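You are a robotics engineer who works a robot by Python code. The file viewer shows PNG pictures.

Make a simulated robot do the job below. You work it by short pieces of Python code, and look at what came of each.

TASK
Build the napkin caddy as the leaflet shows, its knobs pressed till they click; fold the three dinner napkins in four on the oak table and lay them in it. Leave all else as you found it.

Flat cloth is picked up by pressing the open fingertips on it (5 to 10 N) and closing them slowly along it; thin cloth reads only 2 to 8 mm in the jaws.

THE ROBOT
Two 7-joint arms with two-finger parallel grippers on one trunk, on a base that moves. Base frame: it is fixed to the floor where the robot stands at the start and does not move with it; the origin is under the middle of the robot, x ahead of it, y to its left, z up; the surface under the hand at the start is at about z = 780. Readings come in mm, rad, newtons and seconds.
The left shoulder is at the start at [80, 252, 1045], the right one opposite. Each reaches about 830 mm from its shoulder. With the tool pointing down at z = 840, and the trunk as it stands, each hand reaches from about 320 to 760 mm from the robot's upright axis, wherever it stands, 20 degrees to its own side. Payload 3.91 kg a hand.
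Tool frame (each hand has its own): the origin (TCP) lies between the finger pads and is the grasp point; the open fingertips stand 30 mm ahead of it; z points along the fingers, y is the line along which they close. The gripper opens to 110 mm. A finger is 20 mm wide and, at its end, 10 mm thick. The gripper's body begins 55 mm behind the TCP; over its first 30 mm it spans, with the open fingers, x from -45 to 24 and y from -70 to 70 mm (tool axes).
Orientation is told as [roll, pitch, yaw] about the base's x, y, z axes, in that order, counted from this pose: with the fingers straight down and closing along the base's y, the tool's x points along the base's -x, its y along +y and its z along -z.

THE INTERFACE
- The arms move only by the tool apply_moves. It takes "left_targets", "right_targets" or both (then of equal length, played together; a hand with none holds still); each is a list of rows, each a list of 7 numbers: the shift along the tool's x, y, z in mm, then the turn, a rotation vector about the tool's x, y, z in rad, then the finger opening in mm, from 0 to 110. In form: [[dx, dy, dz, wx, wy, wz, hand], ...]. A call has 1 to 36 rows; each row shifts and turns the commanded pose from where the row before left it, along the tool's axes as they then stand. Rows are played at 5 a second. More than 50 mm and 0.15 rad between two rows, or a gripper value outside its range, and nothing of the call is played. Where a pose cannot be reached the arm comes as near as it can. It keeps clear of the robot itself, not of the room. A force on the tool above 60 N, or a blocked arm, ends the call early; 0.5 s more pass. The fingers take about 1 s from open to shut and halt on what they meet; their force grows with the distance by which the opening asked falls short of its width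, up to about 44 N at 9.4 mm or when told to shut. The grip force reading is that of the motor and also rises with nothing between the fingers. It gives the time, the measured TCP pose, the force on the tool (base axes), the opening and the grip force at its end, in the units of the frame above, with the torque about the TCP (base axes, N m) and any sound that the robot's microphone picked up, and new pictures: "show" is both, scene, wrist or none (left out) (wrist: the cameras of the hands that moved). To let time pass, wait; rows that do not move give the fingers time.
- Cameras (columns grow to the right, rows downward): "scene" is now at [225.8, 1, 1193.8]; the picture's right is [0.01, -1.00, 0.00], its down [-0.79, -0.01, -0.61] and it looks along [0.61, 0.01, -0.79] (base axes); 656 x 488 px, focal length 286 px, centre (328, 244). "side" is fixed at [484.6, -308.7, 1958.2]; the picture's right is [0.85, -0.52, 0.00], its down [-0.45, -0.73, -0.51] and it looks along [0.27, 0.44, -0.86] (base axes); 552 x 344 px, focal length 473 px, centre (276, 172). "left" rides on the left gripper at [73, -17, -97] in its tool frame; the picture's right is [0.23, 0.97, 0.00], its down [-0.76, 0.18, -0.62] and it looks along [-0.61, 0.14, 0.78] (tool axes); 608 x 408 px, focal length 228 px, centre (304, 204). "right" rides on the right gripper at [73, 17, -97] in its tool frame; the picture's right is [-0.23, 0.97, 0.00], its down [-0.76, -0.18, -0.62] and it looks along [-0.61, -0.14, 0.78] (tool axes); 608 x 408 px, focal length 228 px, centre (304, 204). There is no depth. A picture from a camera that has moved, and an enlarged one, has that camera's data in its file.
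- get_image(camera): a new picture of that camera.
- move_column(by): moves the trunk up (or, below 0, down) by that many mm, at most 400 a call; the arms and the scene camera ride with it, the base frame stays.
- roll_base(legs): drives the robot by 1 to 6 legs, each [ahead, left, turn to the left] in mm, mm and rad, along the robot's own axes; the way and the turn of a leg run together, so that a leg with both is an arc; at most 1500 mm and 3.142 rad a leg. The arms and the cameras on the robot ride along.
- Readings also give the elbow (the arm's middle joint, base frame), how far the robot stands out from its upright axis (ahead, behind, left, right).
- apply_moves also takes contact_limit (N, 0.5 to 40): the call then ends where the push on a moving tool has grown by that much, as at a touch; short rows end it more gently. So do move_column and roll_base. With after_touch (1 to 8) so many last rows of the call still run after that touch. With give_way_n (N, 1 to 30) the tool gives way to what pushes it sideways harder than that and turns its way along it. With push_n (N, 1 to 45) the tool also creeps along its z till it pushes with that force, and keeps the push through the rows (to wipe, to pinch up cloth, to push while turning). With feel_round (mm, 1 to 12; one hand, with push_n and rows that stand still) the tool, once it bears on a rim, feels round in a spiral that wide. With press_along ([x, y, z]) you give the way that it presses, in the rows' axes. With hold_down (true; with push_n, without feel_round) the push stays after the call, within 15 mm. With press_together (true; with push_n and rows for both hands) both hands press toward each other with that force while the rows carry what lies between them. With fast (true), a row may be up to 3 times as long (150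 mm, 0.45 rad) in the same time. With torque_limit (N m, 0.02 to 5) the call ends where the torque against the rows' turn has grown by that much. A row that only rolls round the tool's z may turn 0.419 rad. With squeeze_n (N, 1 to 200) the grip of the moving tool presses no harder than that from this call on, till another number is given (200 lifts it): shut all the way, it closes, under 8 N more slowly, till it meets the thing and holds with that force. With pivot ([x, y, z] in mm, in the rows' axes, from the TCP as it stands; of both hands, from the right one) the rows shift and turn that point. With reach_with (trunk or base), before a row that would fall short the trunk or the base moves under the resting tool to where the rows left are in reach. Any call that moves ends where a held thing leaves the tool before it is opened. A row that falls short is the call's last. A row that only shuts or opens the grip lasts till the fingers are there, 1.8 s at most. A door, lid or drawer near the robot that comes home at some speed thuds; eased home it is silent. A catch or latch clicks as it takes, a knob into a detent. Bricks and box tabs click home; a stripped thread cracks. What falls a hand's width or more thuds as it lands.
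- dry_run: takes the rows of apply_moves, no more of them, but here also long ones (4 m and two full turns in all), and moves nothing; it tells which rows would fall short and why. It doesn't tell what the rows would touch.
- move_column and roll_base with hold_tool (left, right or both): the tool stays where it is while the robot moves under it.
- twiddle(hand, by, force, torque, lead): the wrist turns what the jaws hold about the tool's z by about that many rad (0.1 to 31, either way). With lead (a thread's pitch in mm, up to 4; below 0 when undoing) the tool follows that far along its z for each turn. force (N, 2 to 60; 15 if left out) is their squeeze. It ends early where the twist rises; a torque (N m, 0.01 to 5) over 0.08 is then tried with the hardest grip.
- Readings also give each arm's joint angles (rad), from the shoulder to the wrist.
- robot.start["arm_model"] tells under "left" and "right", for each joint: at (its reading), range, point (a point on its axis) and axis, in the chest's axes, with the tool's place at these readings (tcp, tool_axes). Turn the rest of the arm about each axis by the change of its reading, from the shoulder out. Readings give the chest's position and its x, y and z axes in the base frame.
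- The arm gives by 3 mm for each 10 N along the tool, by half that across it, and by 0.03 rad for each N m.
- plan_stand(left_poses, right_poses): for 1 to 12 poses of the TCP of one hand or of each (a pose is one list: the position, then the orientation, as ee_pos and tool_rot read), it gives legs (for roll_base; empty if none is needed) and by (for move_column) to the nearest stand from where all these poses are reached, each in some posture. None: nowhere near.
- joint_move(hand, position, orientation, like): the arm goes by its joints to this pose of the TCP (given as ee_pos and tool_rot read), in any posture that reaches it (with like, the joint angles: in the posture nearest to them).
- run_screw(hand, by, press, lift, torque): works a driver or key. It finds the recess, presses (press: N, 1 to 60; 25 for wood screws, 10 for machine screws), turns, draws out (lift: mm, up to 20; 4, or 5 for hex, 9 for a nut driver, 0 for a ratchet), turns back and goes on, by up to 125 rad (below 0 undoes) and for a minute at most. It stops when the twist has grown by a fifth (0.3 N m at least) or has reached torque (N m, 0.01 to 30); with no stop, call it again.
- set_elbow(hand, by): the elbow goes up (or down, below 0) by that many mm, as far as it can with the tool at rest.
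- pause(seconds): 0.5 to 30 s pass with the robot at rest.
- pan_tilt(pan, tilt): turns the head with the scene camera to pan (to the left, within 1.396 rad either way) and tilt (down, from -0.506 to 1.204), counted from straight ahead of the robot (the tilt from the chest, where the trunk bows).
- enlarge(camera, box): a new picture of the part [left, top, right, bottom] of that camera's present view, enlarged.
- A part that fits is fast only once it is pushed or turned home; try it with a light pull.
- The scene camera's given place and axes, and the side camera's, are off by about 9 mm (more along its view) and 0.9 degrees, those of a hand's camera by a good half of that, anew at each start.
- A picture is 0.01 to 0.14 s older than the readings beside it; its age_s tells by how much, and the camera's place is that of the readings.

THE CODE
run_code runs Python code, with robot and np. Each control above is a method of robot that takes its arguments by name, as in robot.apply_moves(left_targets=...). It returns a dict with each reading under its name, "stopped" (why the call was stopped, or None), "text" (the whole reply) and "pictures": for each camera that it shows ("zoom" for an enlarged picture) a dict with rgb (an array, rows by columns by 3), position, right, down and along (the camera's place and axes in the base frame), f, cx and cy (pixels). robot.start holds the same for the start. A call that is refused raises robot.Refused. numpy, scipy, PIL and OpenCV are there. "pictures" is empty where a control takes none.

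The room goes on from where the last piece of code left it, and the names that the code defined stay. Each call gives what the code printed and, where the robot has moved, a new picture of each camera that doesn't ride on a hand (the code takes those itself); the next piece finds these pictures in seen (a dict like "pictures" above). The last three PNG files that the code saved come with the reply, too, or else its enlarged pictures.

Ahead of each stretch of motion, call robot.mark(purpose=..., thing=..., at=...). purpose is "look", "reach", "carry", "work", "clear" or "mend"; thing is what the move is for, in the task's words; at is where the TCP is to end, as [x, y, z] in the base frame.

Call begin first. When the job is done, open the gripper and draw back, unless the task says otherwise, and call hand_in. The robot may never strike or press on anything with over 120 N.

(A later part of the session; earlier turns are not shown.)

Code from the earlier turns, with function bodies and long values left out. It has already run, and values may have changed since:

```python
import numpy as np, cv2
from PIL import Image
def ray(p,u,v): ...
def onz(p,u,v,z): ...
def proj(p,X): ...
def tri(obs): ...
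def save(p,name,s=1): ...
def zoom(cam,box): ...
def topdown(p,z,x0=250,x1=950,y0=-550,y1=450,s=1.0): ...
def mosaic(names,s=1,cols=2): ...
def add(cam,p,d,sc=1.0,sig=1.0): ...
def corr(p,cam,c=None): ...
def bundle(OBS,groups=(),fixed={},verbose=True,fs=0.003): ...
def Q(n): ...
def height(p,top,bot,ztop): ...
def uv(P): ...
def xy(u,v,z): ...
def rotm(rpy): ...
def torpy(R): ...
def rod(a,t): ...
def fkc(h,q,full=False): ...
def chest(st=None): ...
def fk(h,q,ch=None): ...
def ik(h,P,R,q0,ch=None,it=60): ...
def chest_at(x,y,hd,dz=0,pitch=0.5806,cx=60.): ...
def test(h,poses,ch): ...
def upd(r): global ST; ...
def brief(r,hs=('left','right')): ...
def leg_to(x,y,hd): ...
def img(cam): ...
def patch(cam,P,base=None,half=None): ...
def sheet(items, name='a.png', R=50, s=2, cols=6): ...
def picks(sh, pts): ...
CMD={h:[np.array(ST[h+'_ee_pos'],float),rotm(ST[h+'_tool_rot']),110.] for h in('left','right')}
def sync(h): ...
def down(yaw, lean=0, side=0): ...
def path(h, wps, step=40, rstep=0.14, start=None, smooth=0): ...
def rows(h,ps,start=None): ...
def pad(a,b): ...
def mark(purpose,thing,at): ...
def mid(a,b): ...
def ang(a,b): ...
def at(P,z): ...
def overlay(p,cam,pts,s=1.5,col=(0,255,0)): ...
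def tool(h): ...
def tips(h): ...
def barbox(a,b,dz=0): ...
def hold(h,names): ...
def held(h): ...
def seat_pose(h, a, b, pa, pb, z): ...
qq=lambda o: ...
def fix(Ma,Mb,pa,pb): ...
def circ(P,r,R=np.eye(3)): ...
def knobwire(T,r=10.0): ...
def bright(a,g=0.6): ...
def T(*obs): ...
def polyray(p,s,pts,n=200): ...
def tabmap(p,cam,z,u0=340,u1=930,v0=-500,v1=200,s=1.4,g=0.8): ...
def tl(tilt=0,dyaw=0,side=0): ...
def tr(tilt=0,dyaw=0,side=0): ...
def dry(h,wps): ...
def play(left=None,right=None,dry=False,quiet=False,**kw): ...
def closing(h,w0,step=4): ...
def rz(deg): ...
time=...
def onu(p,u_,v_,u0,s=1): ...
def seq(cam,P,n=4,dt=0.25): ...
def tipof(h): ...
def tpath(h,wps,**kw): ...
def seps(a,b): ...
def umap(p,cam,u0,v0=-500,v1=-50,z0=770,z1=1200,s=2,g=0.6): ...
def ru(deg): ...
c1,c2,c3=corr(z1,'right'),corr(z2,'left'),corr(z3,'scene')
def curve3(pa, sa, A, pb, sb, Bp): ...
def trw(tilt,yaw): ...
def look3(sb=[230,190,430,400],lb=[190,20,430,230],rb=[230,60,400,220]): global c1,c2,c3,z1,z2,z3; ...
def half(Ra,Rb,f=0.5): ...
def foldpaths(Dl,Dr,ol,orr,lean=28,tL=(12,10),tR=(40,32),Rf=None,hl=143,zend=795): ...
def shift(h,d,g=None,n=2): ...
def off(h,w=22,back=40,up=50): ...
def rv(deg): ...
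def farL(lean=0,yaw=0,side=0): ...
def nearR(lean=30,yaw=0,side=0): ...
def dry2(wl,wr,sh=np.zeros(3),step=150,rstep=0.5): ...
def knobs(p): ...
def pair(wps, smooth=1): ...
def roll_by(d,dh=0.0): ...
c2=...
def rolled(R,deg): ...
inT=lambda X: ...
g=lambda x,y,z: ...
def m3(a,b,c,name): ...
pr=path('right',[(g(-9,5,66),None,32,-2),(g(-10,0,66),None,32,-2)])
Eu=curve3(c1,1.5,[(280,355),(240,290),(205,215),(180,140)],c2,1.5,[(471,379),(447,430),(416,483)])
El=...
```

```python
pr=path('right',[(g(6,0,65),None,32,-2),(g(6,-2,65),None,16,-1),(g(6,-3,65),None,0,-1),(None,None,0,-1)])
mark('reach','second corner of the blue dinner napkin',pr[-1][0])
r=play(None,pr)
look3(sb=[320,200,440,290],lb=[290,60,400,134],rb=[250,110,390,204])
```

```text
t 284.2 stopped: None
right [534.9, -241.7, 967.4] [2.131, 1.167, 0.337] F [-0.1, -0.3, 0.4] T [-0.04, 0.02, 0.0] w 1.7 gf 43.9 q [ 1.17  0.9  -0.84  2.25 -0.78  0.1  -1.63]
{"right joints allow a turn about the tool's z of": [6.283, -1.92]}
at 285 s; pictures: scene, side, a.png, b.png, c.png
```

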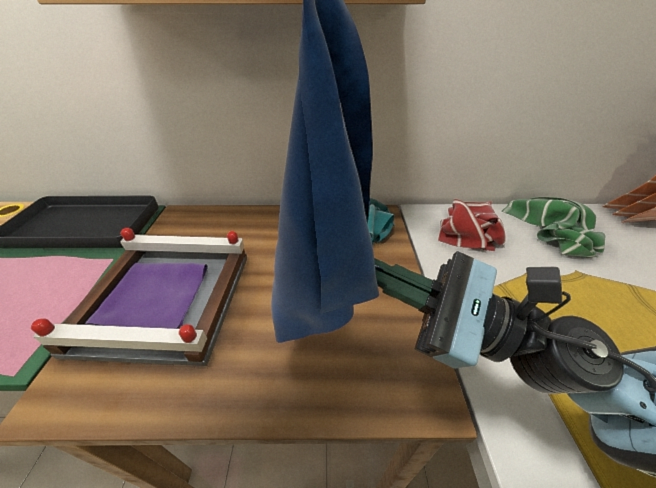

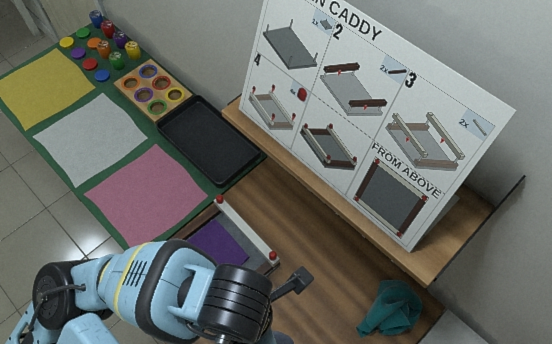

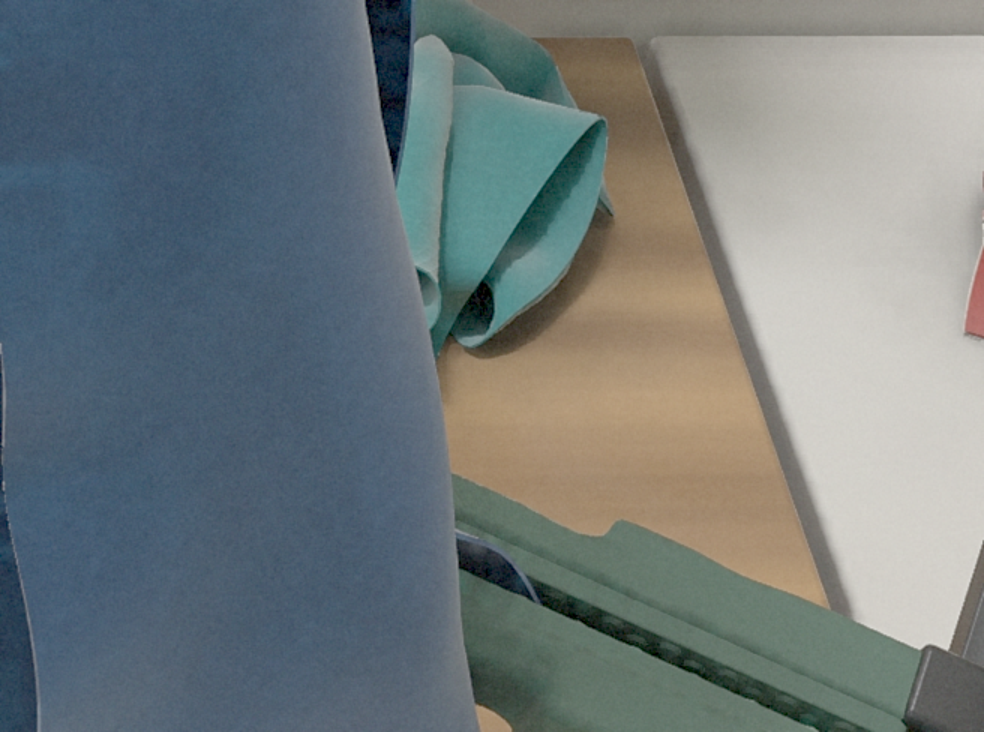

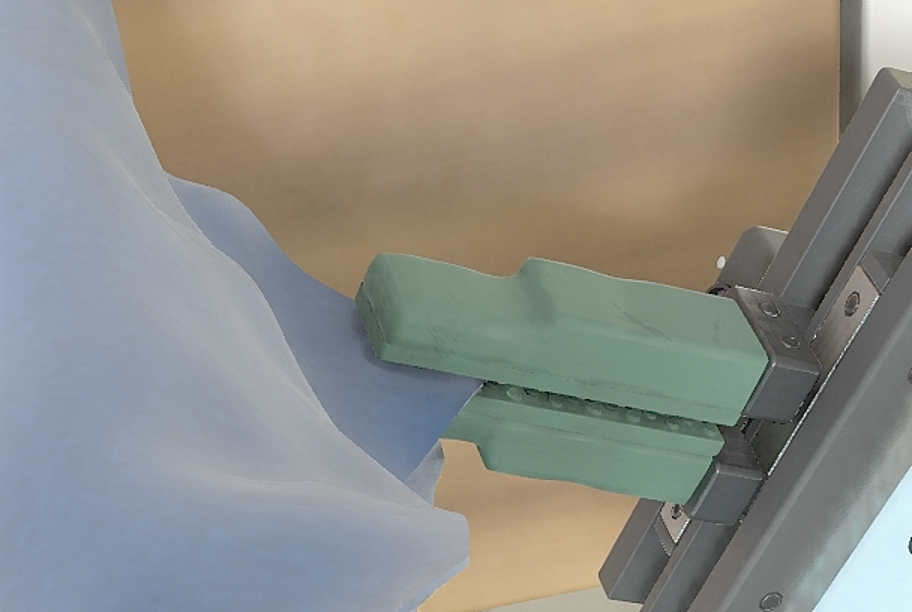

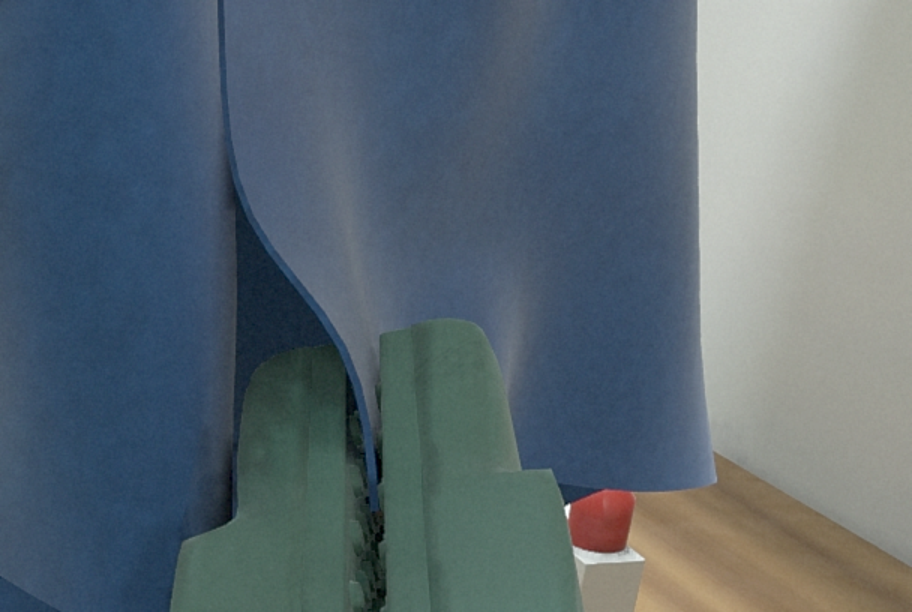

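```python
a,b=tipof('left'),tipof('right'); print(uv(a),uv(b),np.linalg.norm(a-b))
RL0,RR0=CMD['left'][1],CMD['right'][1]; RL1,RR1=tl(32),tr(30)
vl,vr=-144,-404
pl=tpath('left',[(xy(482,-205,1175),half(RL0,RL1,0.55),0,-7),(xy(470,vl,1105),RL1,0,-7)],smooth=1)
pr=tpath('right',[(xy(478,-385,1020),half(RR0,RR1,0.5),0,-7),(xy(470,vr,1105),RR1,0,-7)],smooth=1)
print(seps(pl,pr)); r=play(pl,pr,dry=True)
if 'every row' in r['text']:
    mark('work','blue dinner napkin',pr[-1][0])
    r=play(pl,pr); time.sleep(2)
    s0=img('scene'); save(bright(s0,0.6),'a.png',1.6)
    z2=img('left'); z1=img('right'); save(bright(z2,0.6),'b.png',1.3); save(bright(z1,0.6),'c.png',1.3)
```

```text
[ 490. -270. 1222.] [ 483.702 -321.469  974.263] 253.10537850314776
[245. 238. 234. 231. 231. 233. 235. 233. 231. 232. 235. 241. 250. 260.]
14 rows every row is in reach
t 289.6 stopped: None
left [487.2, -27.9, 1126.7] [-0.005, 0.557, 1.782] F [1.1, -2.1, 0.0] T [-0.11, 0.08, -0.01] w 1.7 gf 43.5 q [ 2.36  0.76 -1.08  1.77 -1.03  1.63 -0.36]
right [546.2, -310.7, 1130.9] [0.0, 0.524, -1.362] F [-0.3, 2.5, -0.2] T [0.08, 0.01, -0.01] w 1.7 gf 43.5 q [ 2.67  0.81 -1.49  1.76 -0.86  1.47 -0.47]
{"left joints allow a turn about the tool's z of": [2.793, -3.665], "right joints allow a turn about the tool's z of": [3.491, -2.793]}
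at 291 s; pictures: scene, side, a.png, b.png, c.png
```

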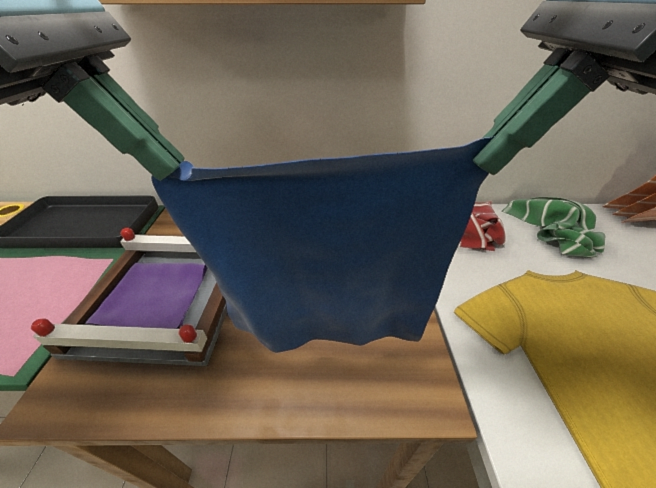

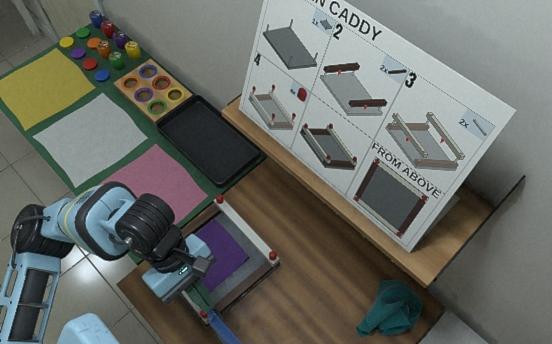

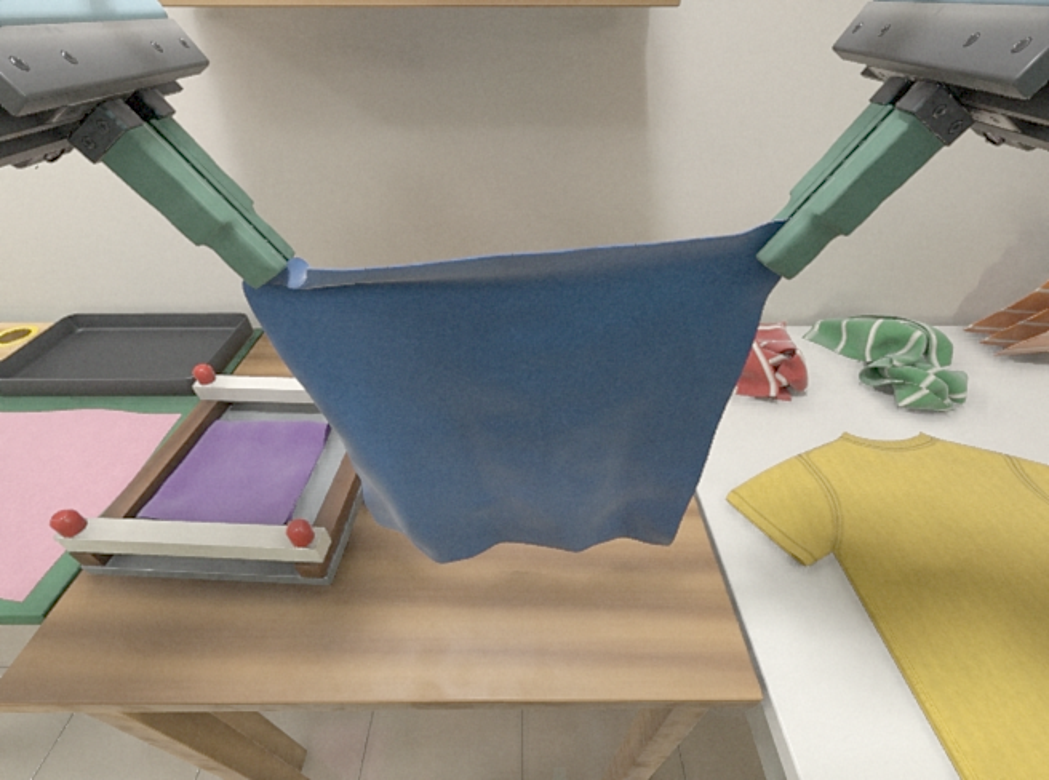

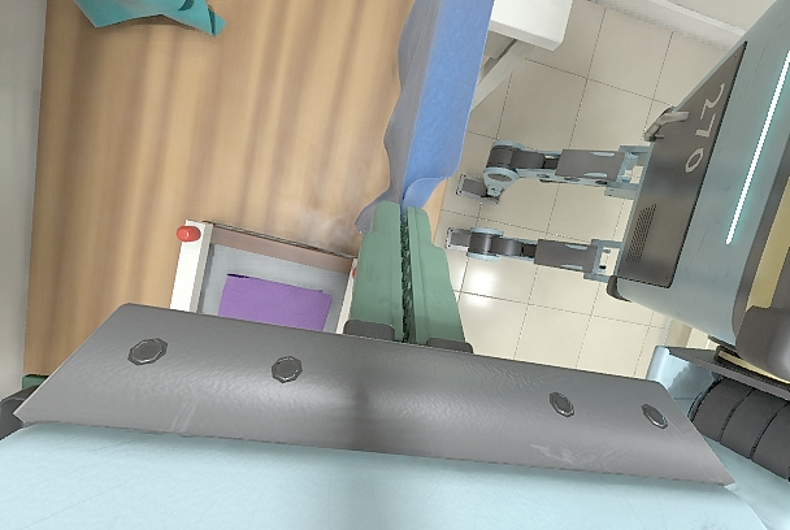

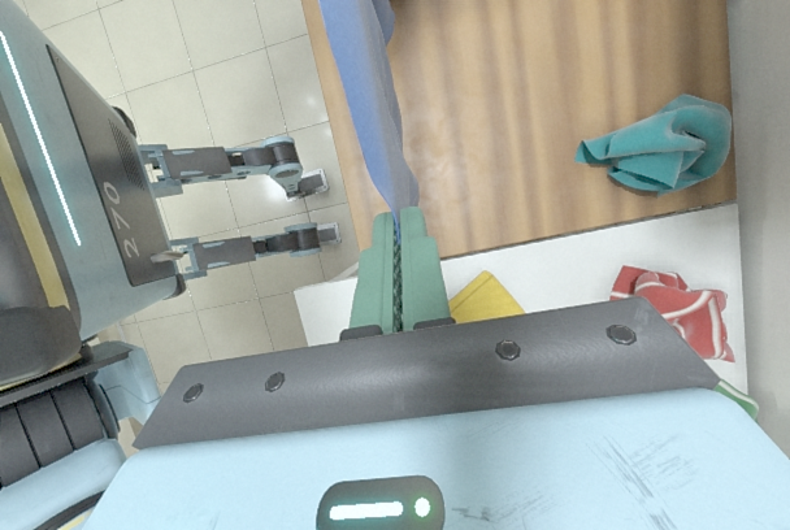

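```python
z3=zoom('scene',[130,120,260,217]); save(bright(z3,0.5),'a.png',1.3)
z2=zoom('left',[240,60,410,174]); save(bright(z2,0.7),'b.png',1.3)
z4=zoom('scene',[400,100,530,197]); save(bright(z4,0.5),'c.png',1.3)
```

```text
at 291 s; pictures: a.png, b.png, c.png
```

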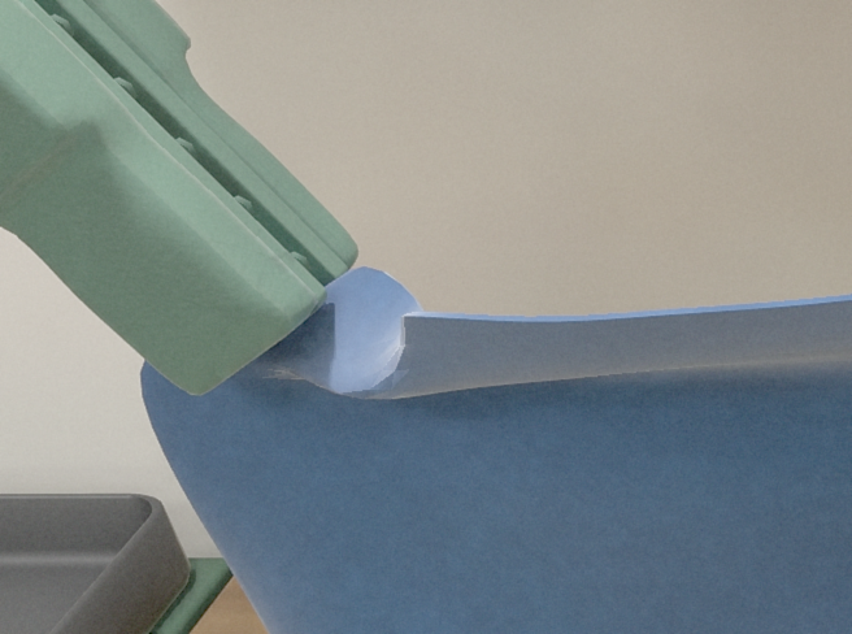

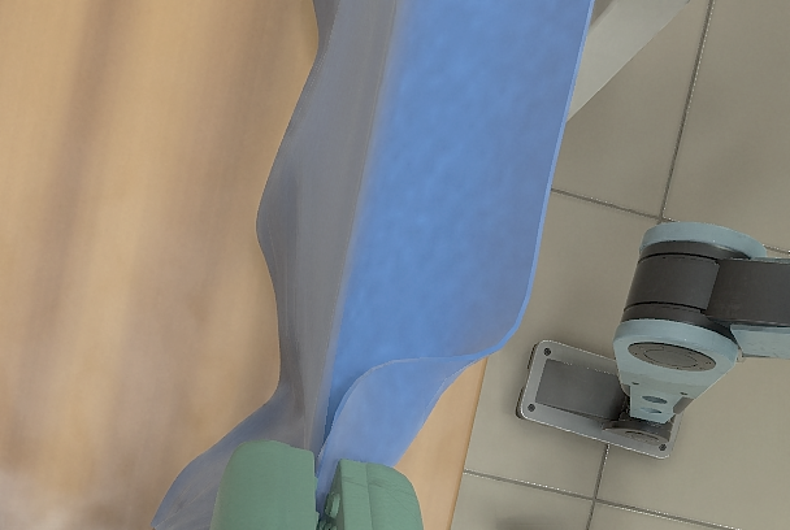

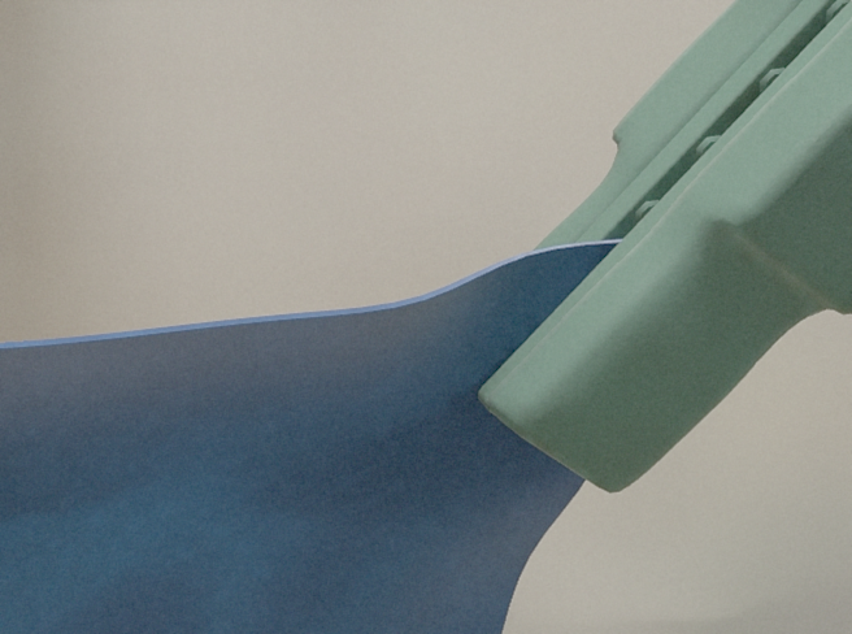

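```python
vl,vr=-146,-400
prof=[(400,1112,3),(345,1085,2),(340,1040,2),(400,1003,3),(540,918,6),(668,870,7)]
pl=tpath('left',[(xy(u,vl,z),tl(36),0,-n) for u,z,n in prof],smooth=2)
pr=tpath('right',[(xy(u,vr,z+1),tr(34),0,-n) for u,z,n in prof],smooth=2)
print(seps(pl,pr)); r=play(pl,pr,dry=True)
if 'every row' in r['text']:
    mark('work','blue dinner napkin',pr[-1][0])
    r=play(pl,pr)
    z3=zoom('scene',[190,180,490,403]); c3=corr(z3,'scene'); save(bright(z3,0.6),'a.png',1.5)
    Image.fromarray(tabmap(z3,'scene',785,340,760,-480,-60,s=2)).save('b.png')
    z2=zoom('left',[200,40,450,208]); save(bright(z2,0.7),'c.png',1.3)
```

```text
[258. 256. 255. 254. 254. 254. 254. 254. 254. 254. 254. 254. 254. 254. 254. 254. 254. 254. 254. 254. 254. 254. 254.]
23 rows every row is in reach
t 296.0 stopped: None
left [680.9, 14.5, 890.8] [-0.002, 0.628, 1.786] F [0.4, -0.4, 0.0] T [0.03, 0.07, 0.02] w 1.7 gf 43.8 q [ 1.99  0.5  -1.24  1.07 -1.28  1.4  -1.04]
right [739.9, -266.7, 894.7] [0.0, 0.595, -1.359] F [-0.2, -0.1, -0.2] T [0.04, -0.05, -0.04] w 1.7 gf 44.2 q [ 2.15  0.52 -1.54  1.1  -1.07  1.28 -1.06]
{"left joints allow a turn about the tool's z of": [1.92, -4.189], "right joints allow a turn about the tool's z of": [4.538, -1.92]}
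at 296 s; pictures: scene, side, a.png, b.png, c.png
```

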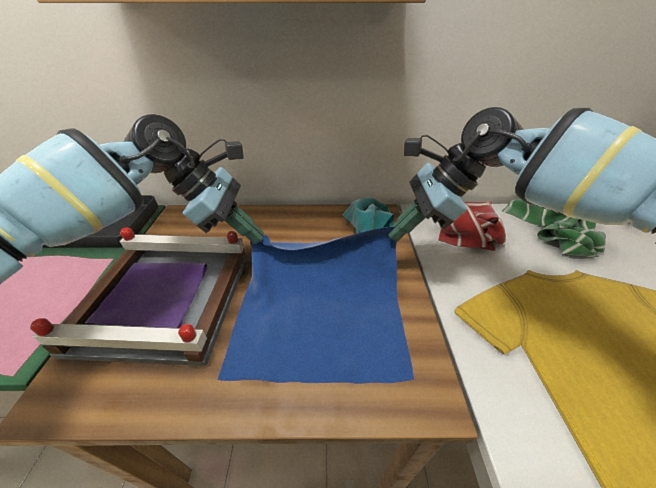

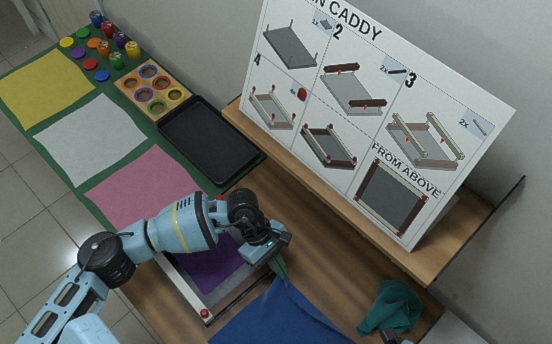

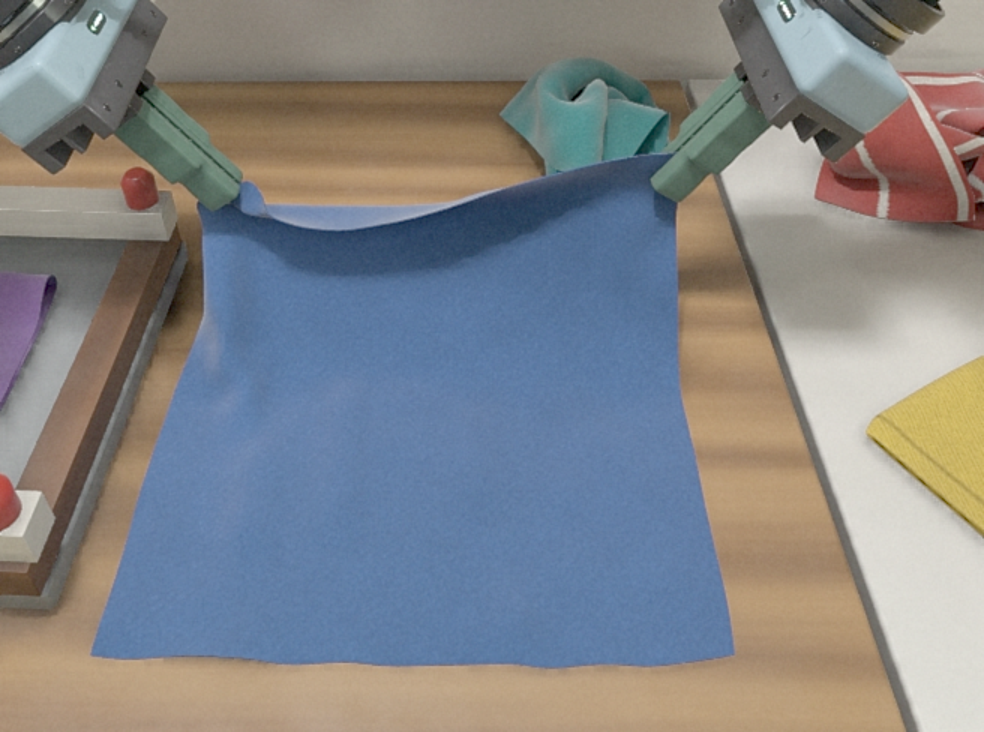

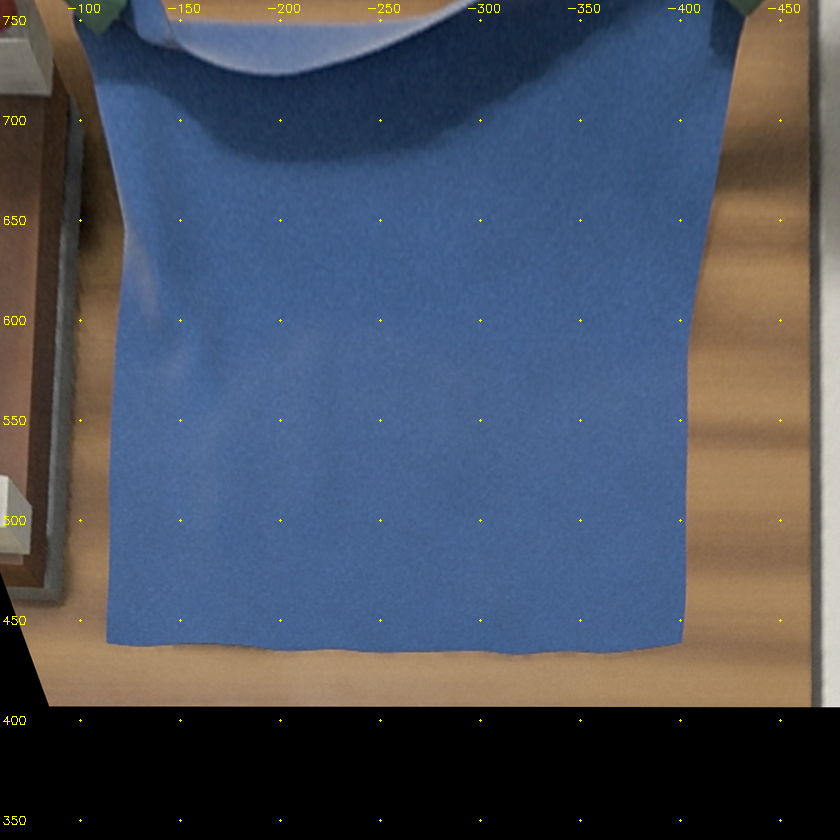

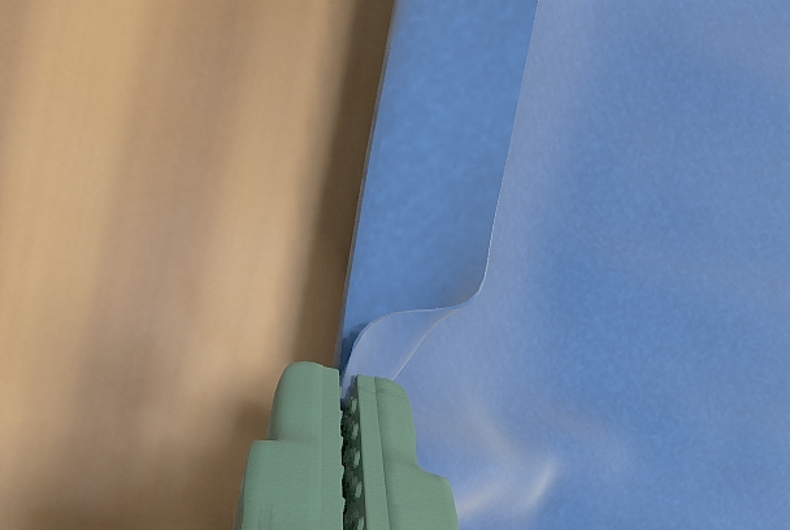

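```python
Dl=onz(c3,91/1.5,656/1.5,784); Dr=onz(c3,735/1.5,655/1.5,784); print(uv(Dl),uv(Dr))
ul,ur=uv(Dl)[0]+29,uv(Dr)[0]+23; vl2,vr2=uv(Dl)[1]-19,uv(Dr)[1]+12
def foldarc(ul,ur,vl2,vr2,ol,orr,lean=22,tL=(36,20),tR=(34,28),stop=None):
    wl=[];wr=[]; a,b=uv(tipof('left')),uv(tipof('right'))
    for f,z,ln,fv,nr in((1.0,893,0.1,0.5,4),(0.5,866,0.5,0.9,3),(0.16,828,0.9,1,3)):
        wl.append((xy(ul+f*(143-ol),a[1]+(vl2-a[1])*fv,z),ru(lean*ln)@tl(tL[0]+(tL[1]-tL[0])*ln),0,-nr))
        wr.append((xy(ur+f*(143-orr),b[1]+(vr2-b[1])*fv,z+1),ru(lean*ln)@tr(tR[0]+(tR[1]-tR[0])*ln),0,-nr))
    return wl,wr
wl,wr=foldarc(ul,ur,vl2,vr2,29,23)
wl2=[(xy(ul,vl2,797),ru(22)@tl(20),0,-3)]; wr2=[(xy(ur,vr2,798),ru(22)@tr(28),0,-3)]
pl,pr=tpath('left',wl+wl2,smooth=1),tpath('right',wr+wr2,smooth=1); print(seps(pl,pr))
r=play(pl,pr,dry=True)
if 'every row' in r['text']:
    mark('work','blue dinner napkin',pr[-1][0])
    rest=(pl[-3:],pr[-3:])
    r=play(pl[:-3],pr[:-3])
    z3=zoom('scene',[170,230,470,453]); c3=corr(z3,'scene'); save(bright(z3,0.6),'a.png',1.5)
    z2=zoom('left',[150,0,500,235]); save(bright(z2,0.7),'b.png',1.3); z1=zoom('right',[110,0,460,235]); save(bright(z1,0.7),'c.png',1.3)
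```

```text
[ 439.042 -113.019  784.   ] [ 439.171 -401.001  784.   ]
[254. 255. 255. 255. 256. 256. 257. 257. 257. 257. 257. 257. 257.]
13 rows every row is in reach
t 298.8 stopped: None
left [494.5, -18.1, 851.1] [-0.372, 0.358, 1.649] F [0.5, -2.0, -0.2] T [-0.12, 0.04, -0.02] w 1.7 gf 43.9 q [ 1.9   0.95 -1.38  2.24 -1.9   1.18 -0.34]
right [547.6, -294.3, 853.2] [0.389, 0.468, -1.176] F [-0.4, 2.2, -0.2] T [0.07, 0.06, 0.02] w 1.7 gf 43.9 q [ 2.2   0.95 -1.76  2.25 -1.85  0.87 -0.26]
{"left joints allow a turn about the tool's z of": [2.618, -3.84], "right joints allow a turn about the tool's z of": [3.316, -2.793]}
at 299 s; pictures: scene, side, a.png, b.png, c.png
```

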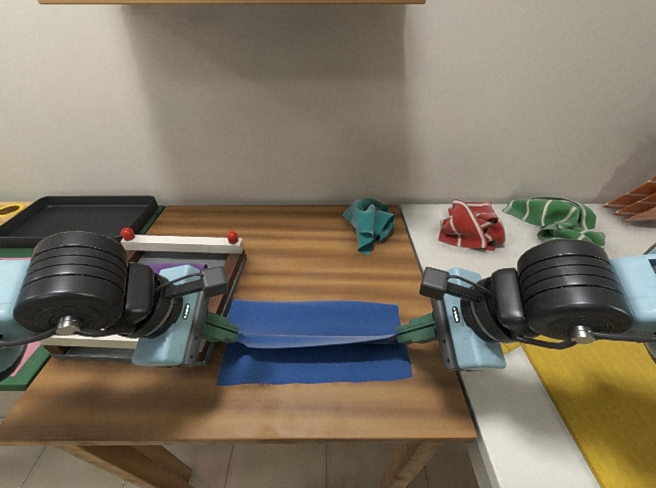

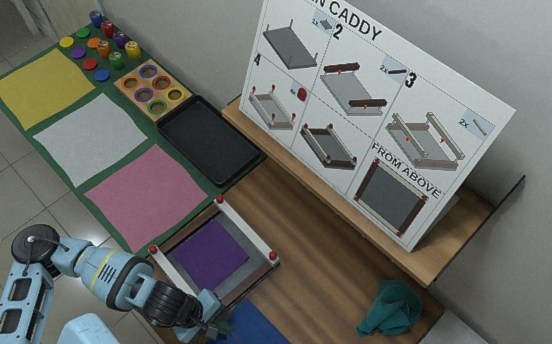

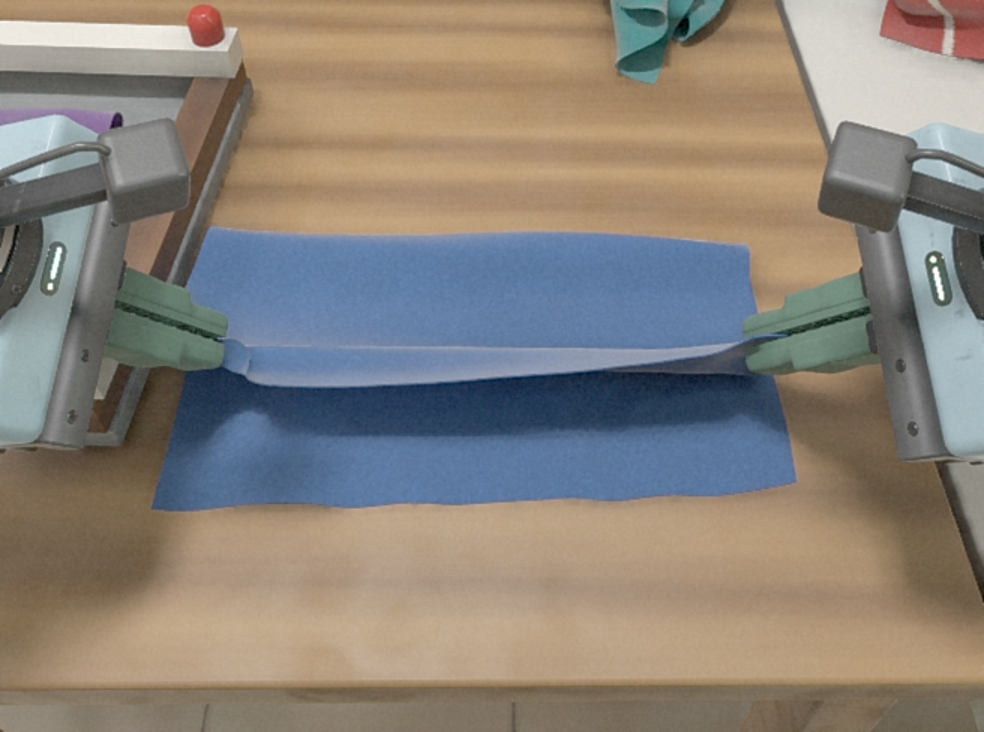

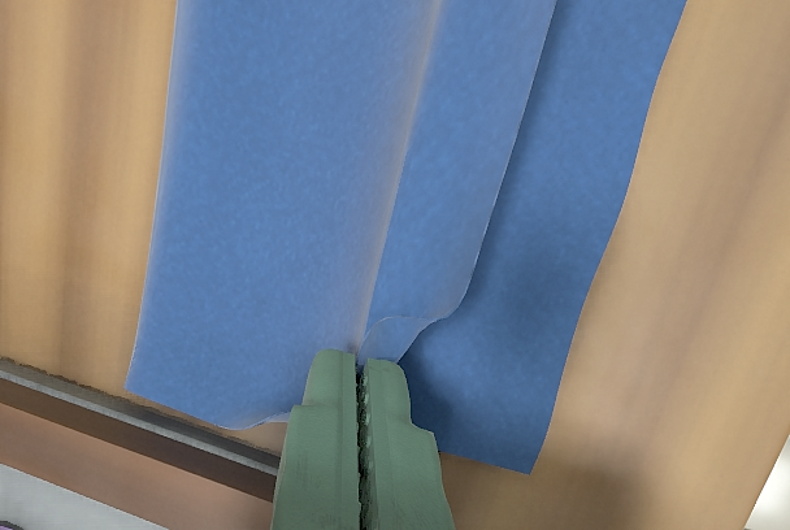

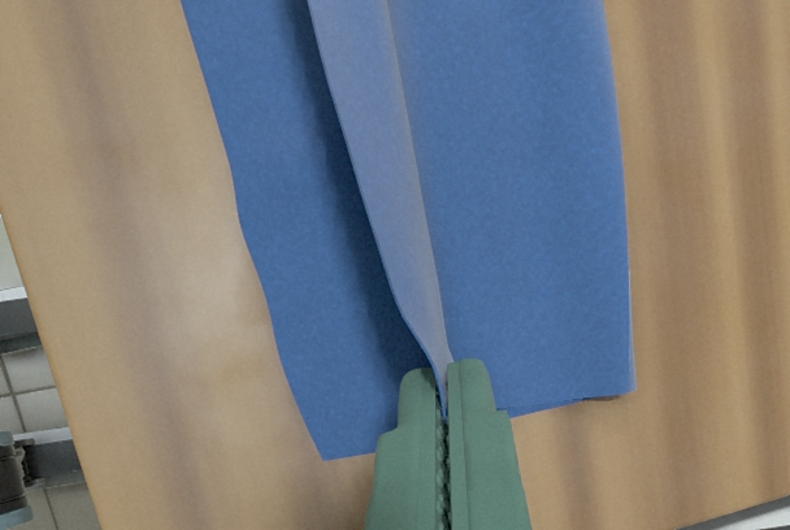

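```python
Dl=onz(c3,152/1.5,508/1.5,784); Dr=onz(c3,796/1.5,483/1.5,784); print(uv(Dl),uv(Dr))
c2,c1=corr(z2,'left'),corr(z1,'right')
print('hand cams',uv(onz(c2,532/1.3,473/1.3,784)),uv(onz(c1,323/1.3,460/1.3,784)))
print('crease',uv(onz(c3,211/1.5,227/1.5,792)),uv(onz(c3,748/1.5,246/1.5,792)),uv(onz(c2,126/1.3,388/1.3,790)),uv(onz(c1,637/1.3,390/1.3,790)))
print('lip');curve3(c2,1.3,[(460,305),(485,230),(520,120)],c3,1.5,[(250,378),(290,387),(350,388),(450,385),(600,372)])
print('tension line');curve3(c2,1.3,[(375,280),(400,170)],c3,1.5,[(250,346),(450,347),(600,348)])
print(uv(tipof('left')),uv(tipof('right')))
```

```text
[ 432.528 -112.627  784.   ] [ 443.225 -399.988  784.   ]
hand cams [ 432.428 -114.532  784.   ] [ 447.778 -408.007  784.   ]
crease [ 581.971 -103.412  792.   ] [ 568.648 -400.535  792.   ] [ 584.476 -105.66   790.   ] [ 574.669 -408.967  790.   ]
lip
(460, 305) [ 468. -159.  831.] 0.0
(485, 230) [ 467. -177.  825.] 0.1
(520, 120) [ 466. -201.  826.] 0.0
tension line
(375, 280) [ 493. -162.  816.] 0.1
(400, 170) [ 492. -189.  816.] 0.0
[ 487.992 -132.135  828.583] [ 483.171 -389.092  829.583]
at 299 s; pictures: none, as the robot has not moved
```

```python
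za=zoom('scene',[215,285,295,345]); zb=zoom('scene',[360,285,440,345]); zc=zoom('right',[290,110,420,197]); zd=zoom('left',[190,140,320,227])
save(np.vstack([bright(za,0.5),bright(zb,0.5)]),'a.png',1); save(np.vstack([bright(zd,0.7),bright(zc,0.7)]),'b.png',1)
```

```text
at 299 s; pictures: a.png, b.png
```

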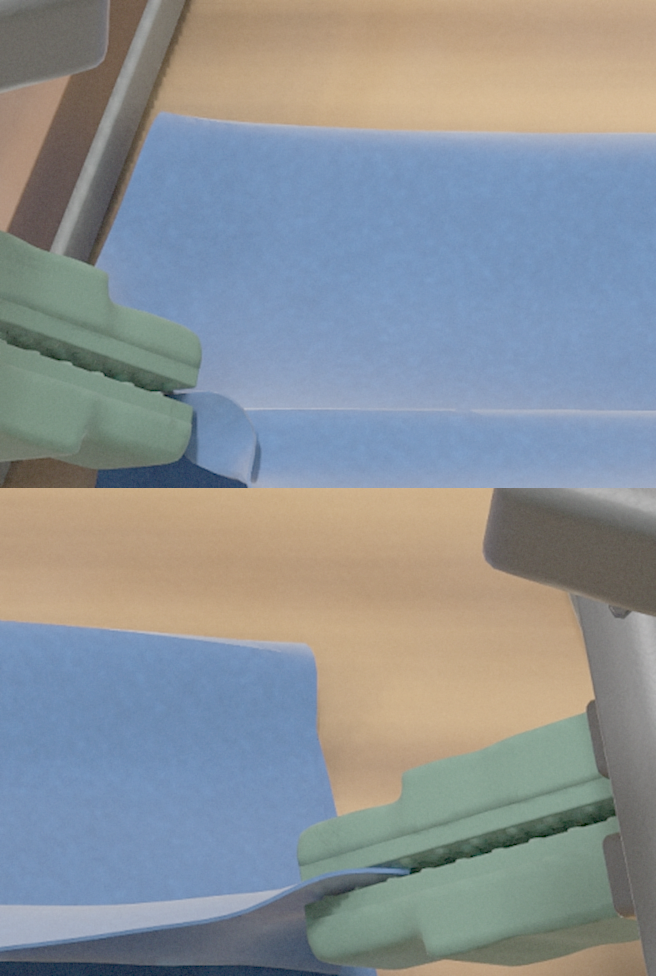

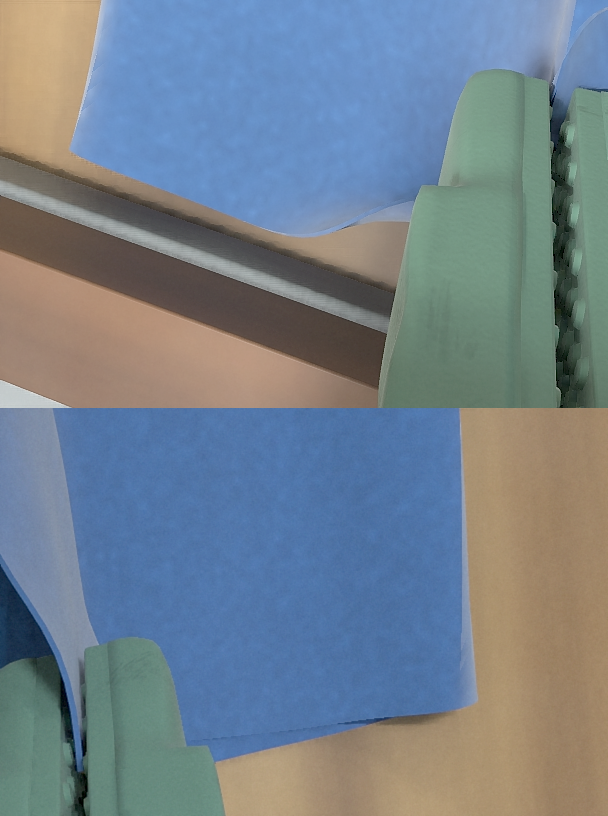

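```python
pl=tpath('left',[(xy(520,-134,862),ru(14)@tl(26),0,-2),(xy(572,-135,886),ru(8)@tl(30),0,-3)],smooth=1)
pr=tpath('right',[(xy(522,-389,868),ru(14)@tr(30),0,-2),(xy(580,-390,892),ru(8)@tr(32),0,-3)],smooth=1)
print(seps(pl,pr)); mark('mend','blue dinner napkin',pr[-1][0]); r=play(pl,pr)
z3=zoom('scene',[170,210,470,433]); c3=corr(z3,'scene'); save(bright(z3,0.6),'a.png',1.5)
z2=zoom('left',[150,0,560,275]); save(bright(z2,0.7),'b.png',1.3); z1=zoom('right',[50,0,460,275]); save(bright(z1,0.7),'c.png',1.3)
```

```text
[256. 255. 255. 255. 255.]
t 300.4 stopped: None
left [581.9, 2.0, 908.7] [-0.164, 0.517, 1.7] F [0.4, -0.6, -1.1] T [-0.1, -0.03, 0.01] w 1.7 gf 44.2 q [ 2.    0.79 -1.28  1.74 -1.43  1.27 -0.71]
right [647.8, -275.0, 916.4] [0.166, 0.553, -1.271] F [-0.6, 0.6, -0.6] T [0.07, -0.08, -0.05] w 1.7 gf 44.0 q [ 2.27  0.78 -1.65  1.72 -1.23  1.04 -0.74]
{"left joints allow a turn about the tool's z of": [2.269, -3.665], "right joints allow a turn about the tool's z of": [4.363, -2.269]}
at 301 s; pictures: scene, side, a.png, b.png, c.png
```

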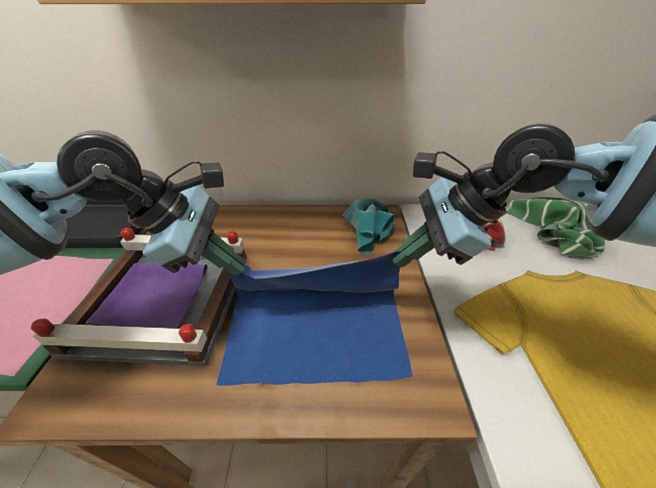

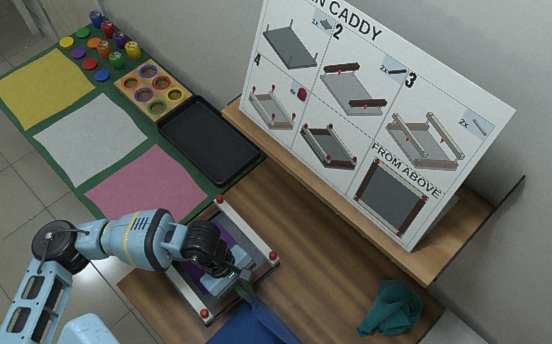

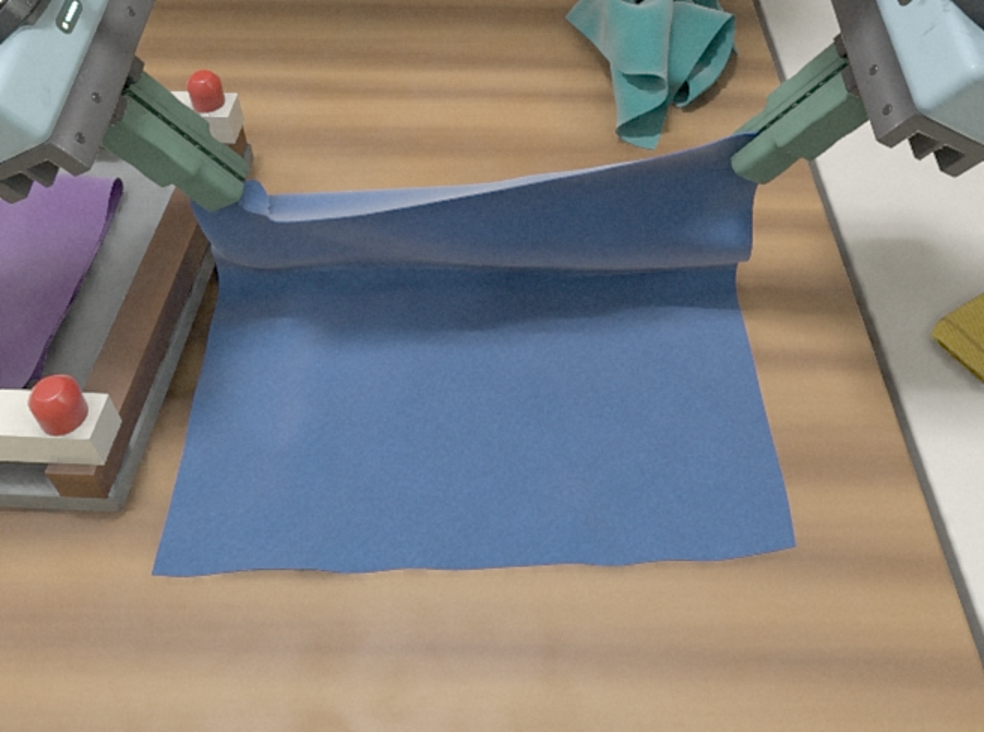

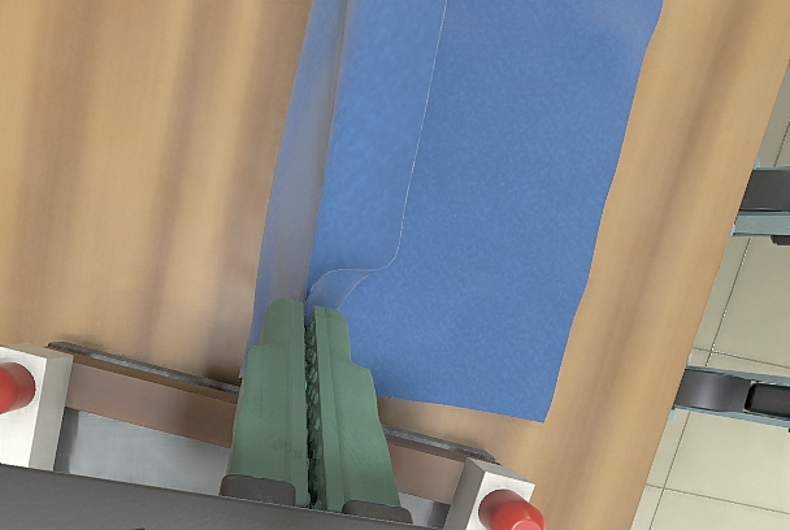

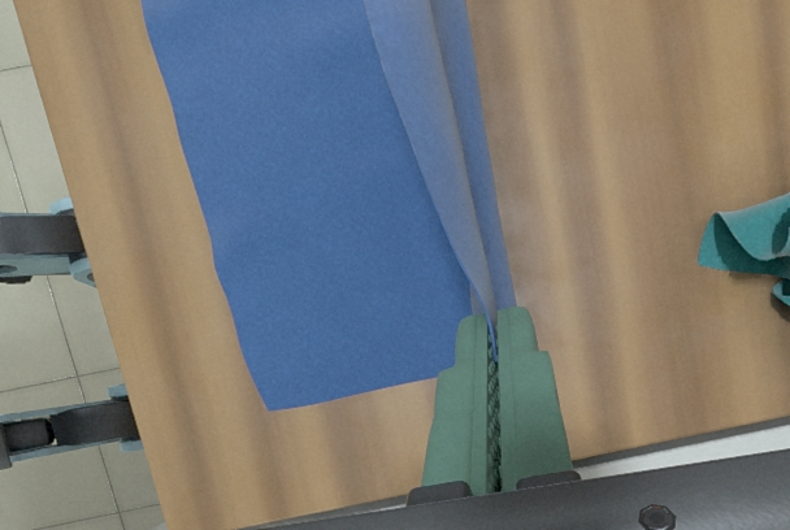

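```python
c2,c1=corr(z2,'left'),corr(z1,'right')
print('loop',[uv(onz(c2,x/1.3,y/1.3,800)).round() for x,y in((245,370),(290,100))],[uv(onz(c1,x/1.3,y/1.3,800)).round() for x,y in((467,0),(513,305))])
Dl=onz(c3,152/1.5,574/1.5,784); Dr=onz(c3,795/1.5,546/1.5,784); print(uv(Dl),uv(Dr))
pl=tpath('left',[(xy(530,-134,840),ru(15)@tl(26),0,-3),(xy(490,-133,812),ru(20)@tl(22),0,-2),(xy(464,-133,797),ru(22)@tl(20),0,-2)],smooth=1)
pr=tpath('right',[(xy(540,-389,842),ru(15)@tr(30),0,-3),(xy(499,-388,813),ru(20)@tr(29),0,-2),(xy(473,-388,799),ru(22)@tr(28),0,-2)],smooth=1)
print(seps(pl,pr)); r=play(pl,pr,dry=True)
mark('work','blue dinner napkin',pr[-1][0]); r=play(pl,pr)
z3=zoom('scene',[190,250,450,443]); c3=corr(z3,'scene'); save(bright(z3,0.6),'a.png',1.5)
z2=zoom('left',[120,0,500,255]); save(bright(z2,0.7),'b.png',1.3); z1=zoom('right',[110,0,490,255]); save(bright(z1,0.7),'c.png',1.3)
```

```text
loop [array([ 599., -111.,  800.]), array([ 602., -241.,  800.])] [array([ 606., -223.,  800.]), array([ 599., -377.,  800.])]
[ 432.338 -112.451  784.   ] [ 444.398 -399.833  784.   ]
[255. 255. 255. 255. 255. 255. 255.]
7 rows every row is in reach
t 303.0 stopped: None
left [470.5, -25.4, 822.0] [-0.412, 0.319, 1.646] F [1.4, -1.2, 5.0] T [-0.05, -0.11, -0.04] w 2.0 gf 44.2 q [ 1.85  0.96 -1.45  2.33 -2.08  1.17 -0.24]
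right [537.1, -295.4, 822.4] [0.424, 0.455, -1.164] F [-0.2, 1.1, -0.3] T [0.06, 0.06, 0.01] w 1.7 gf 43.8 q [ 2.13  0.95 -1.79  2.29 -2.04  0.84 -0.17]
{"left joints allow a turn about the tool's z of": [3.316, -3.84], "right joints allow a turn about the tool's z of": [3.316, -3.316]}
at 303 s; pictures: scene, side, a.png, b.png, c.png
```

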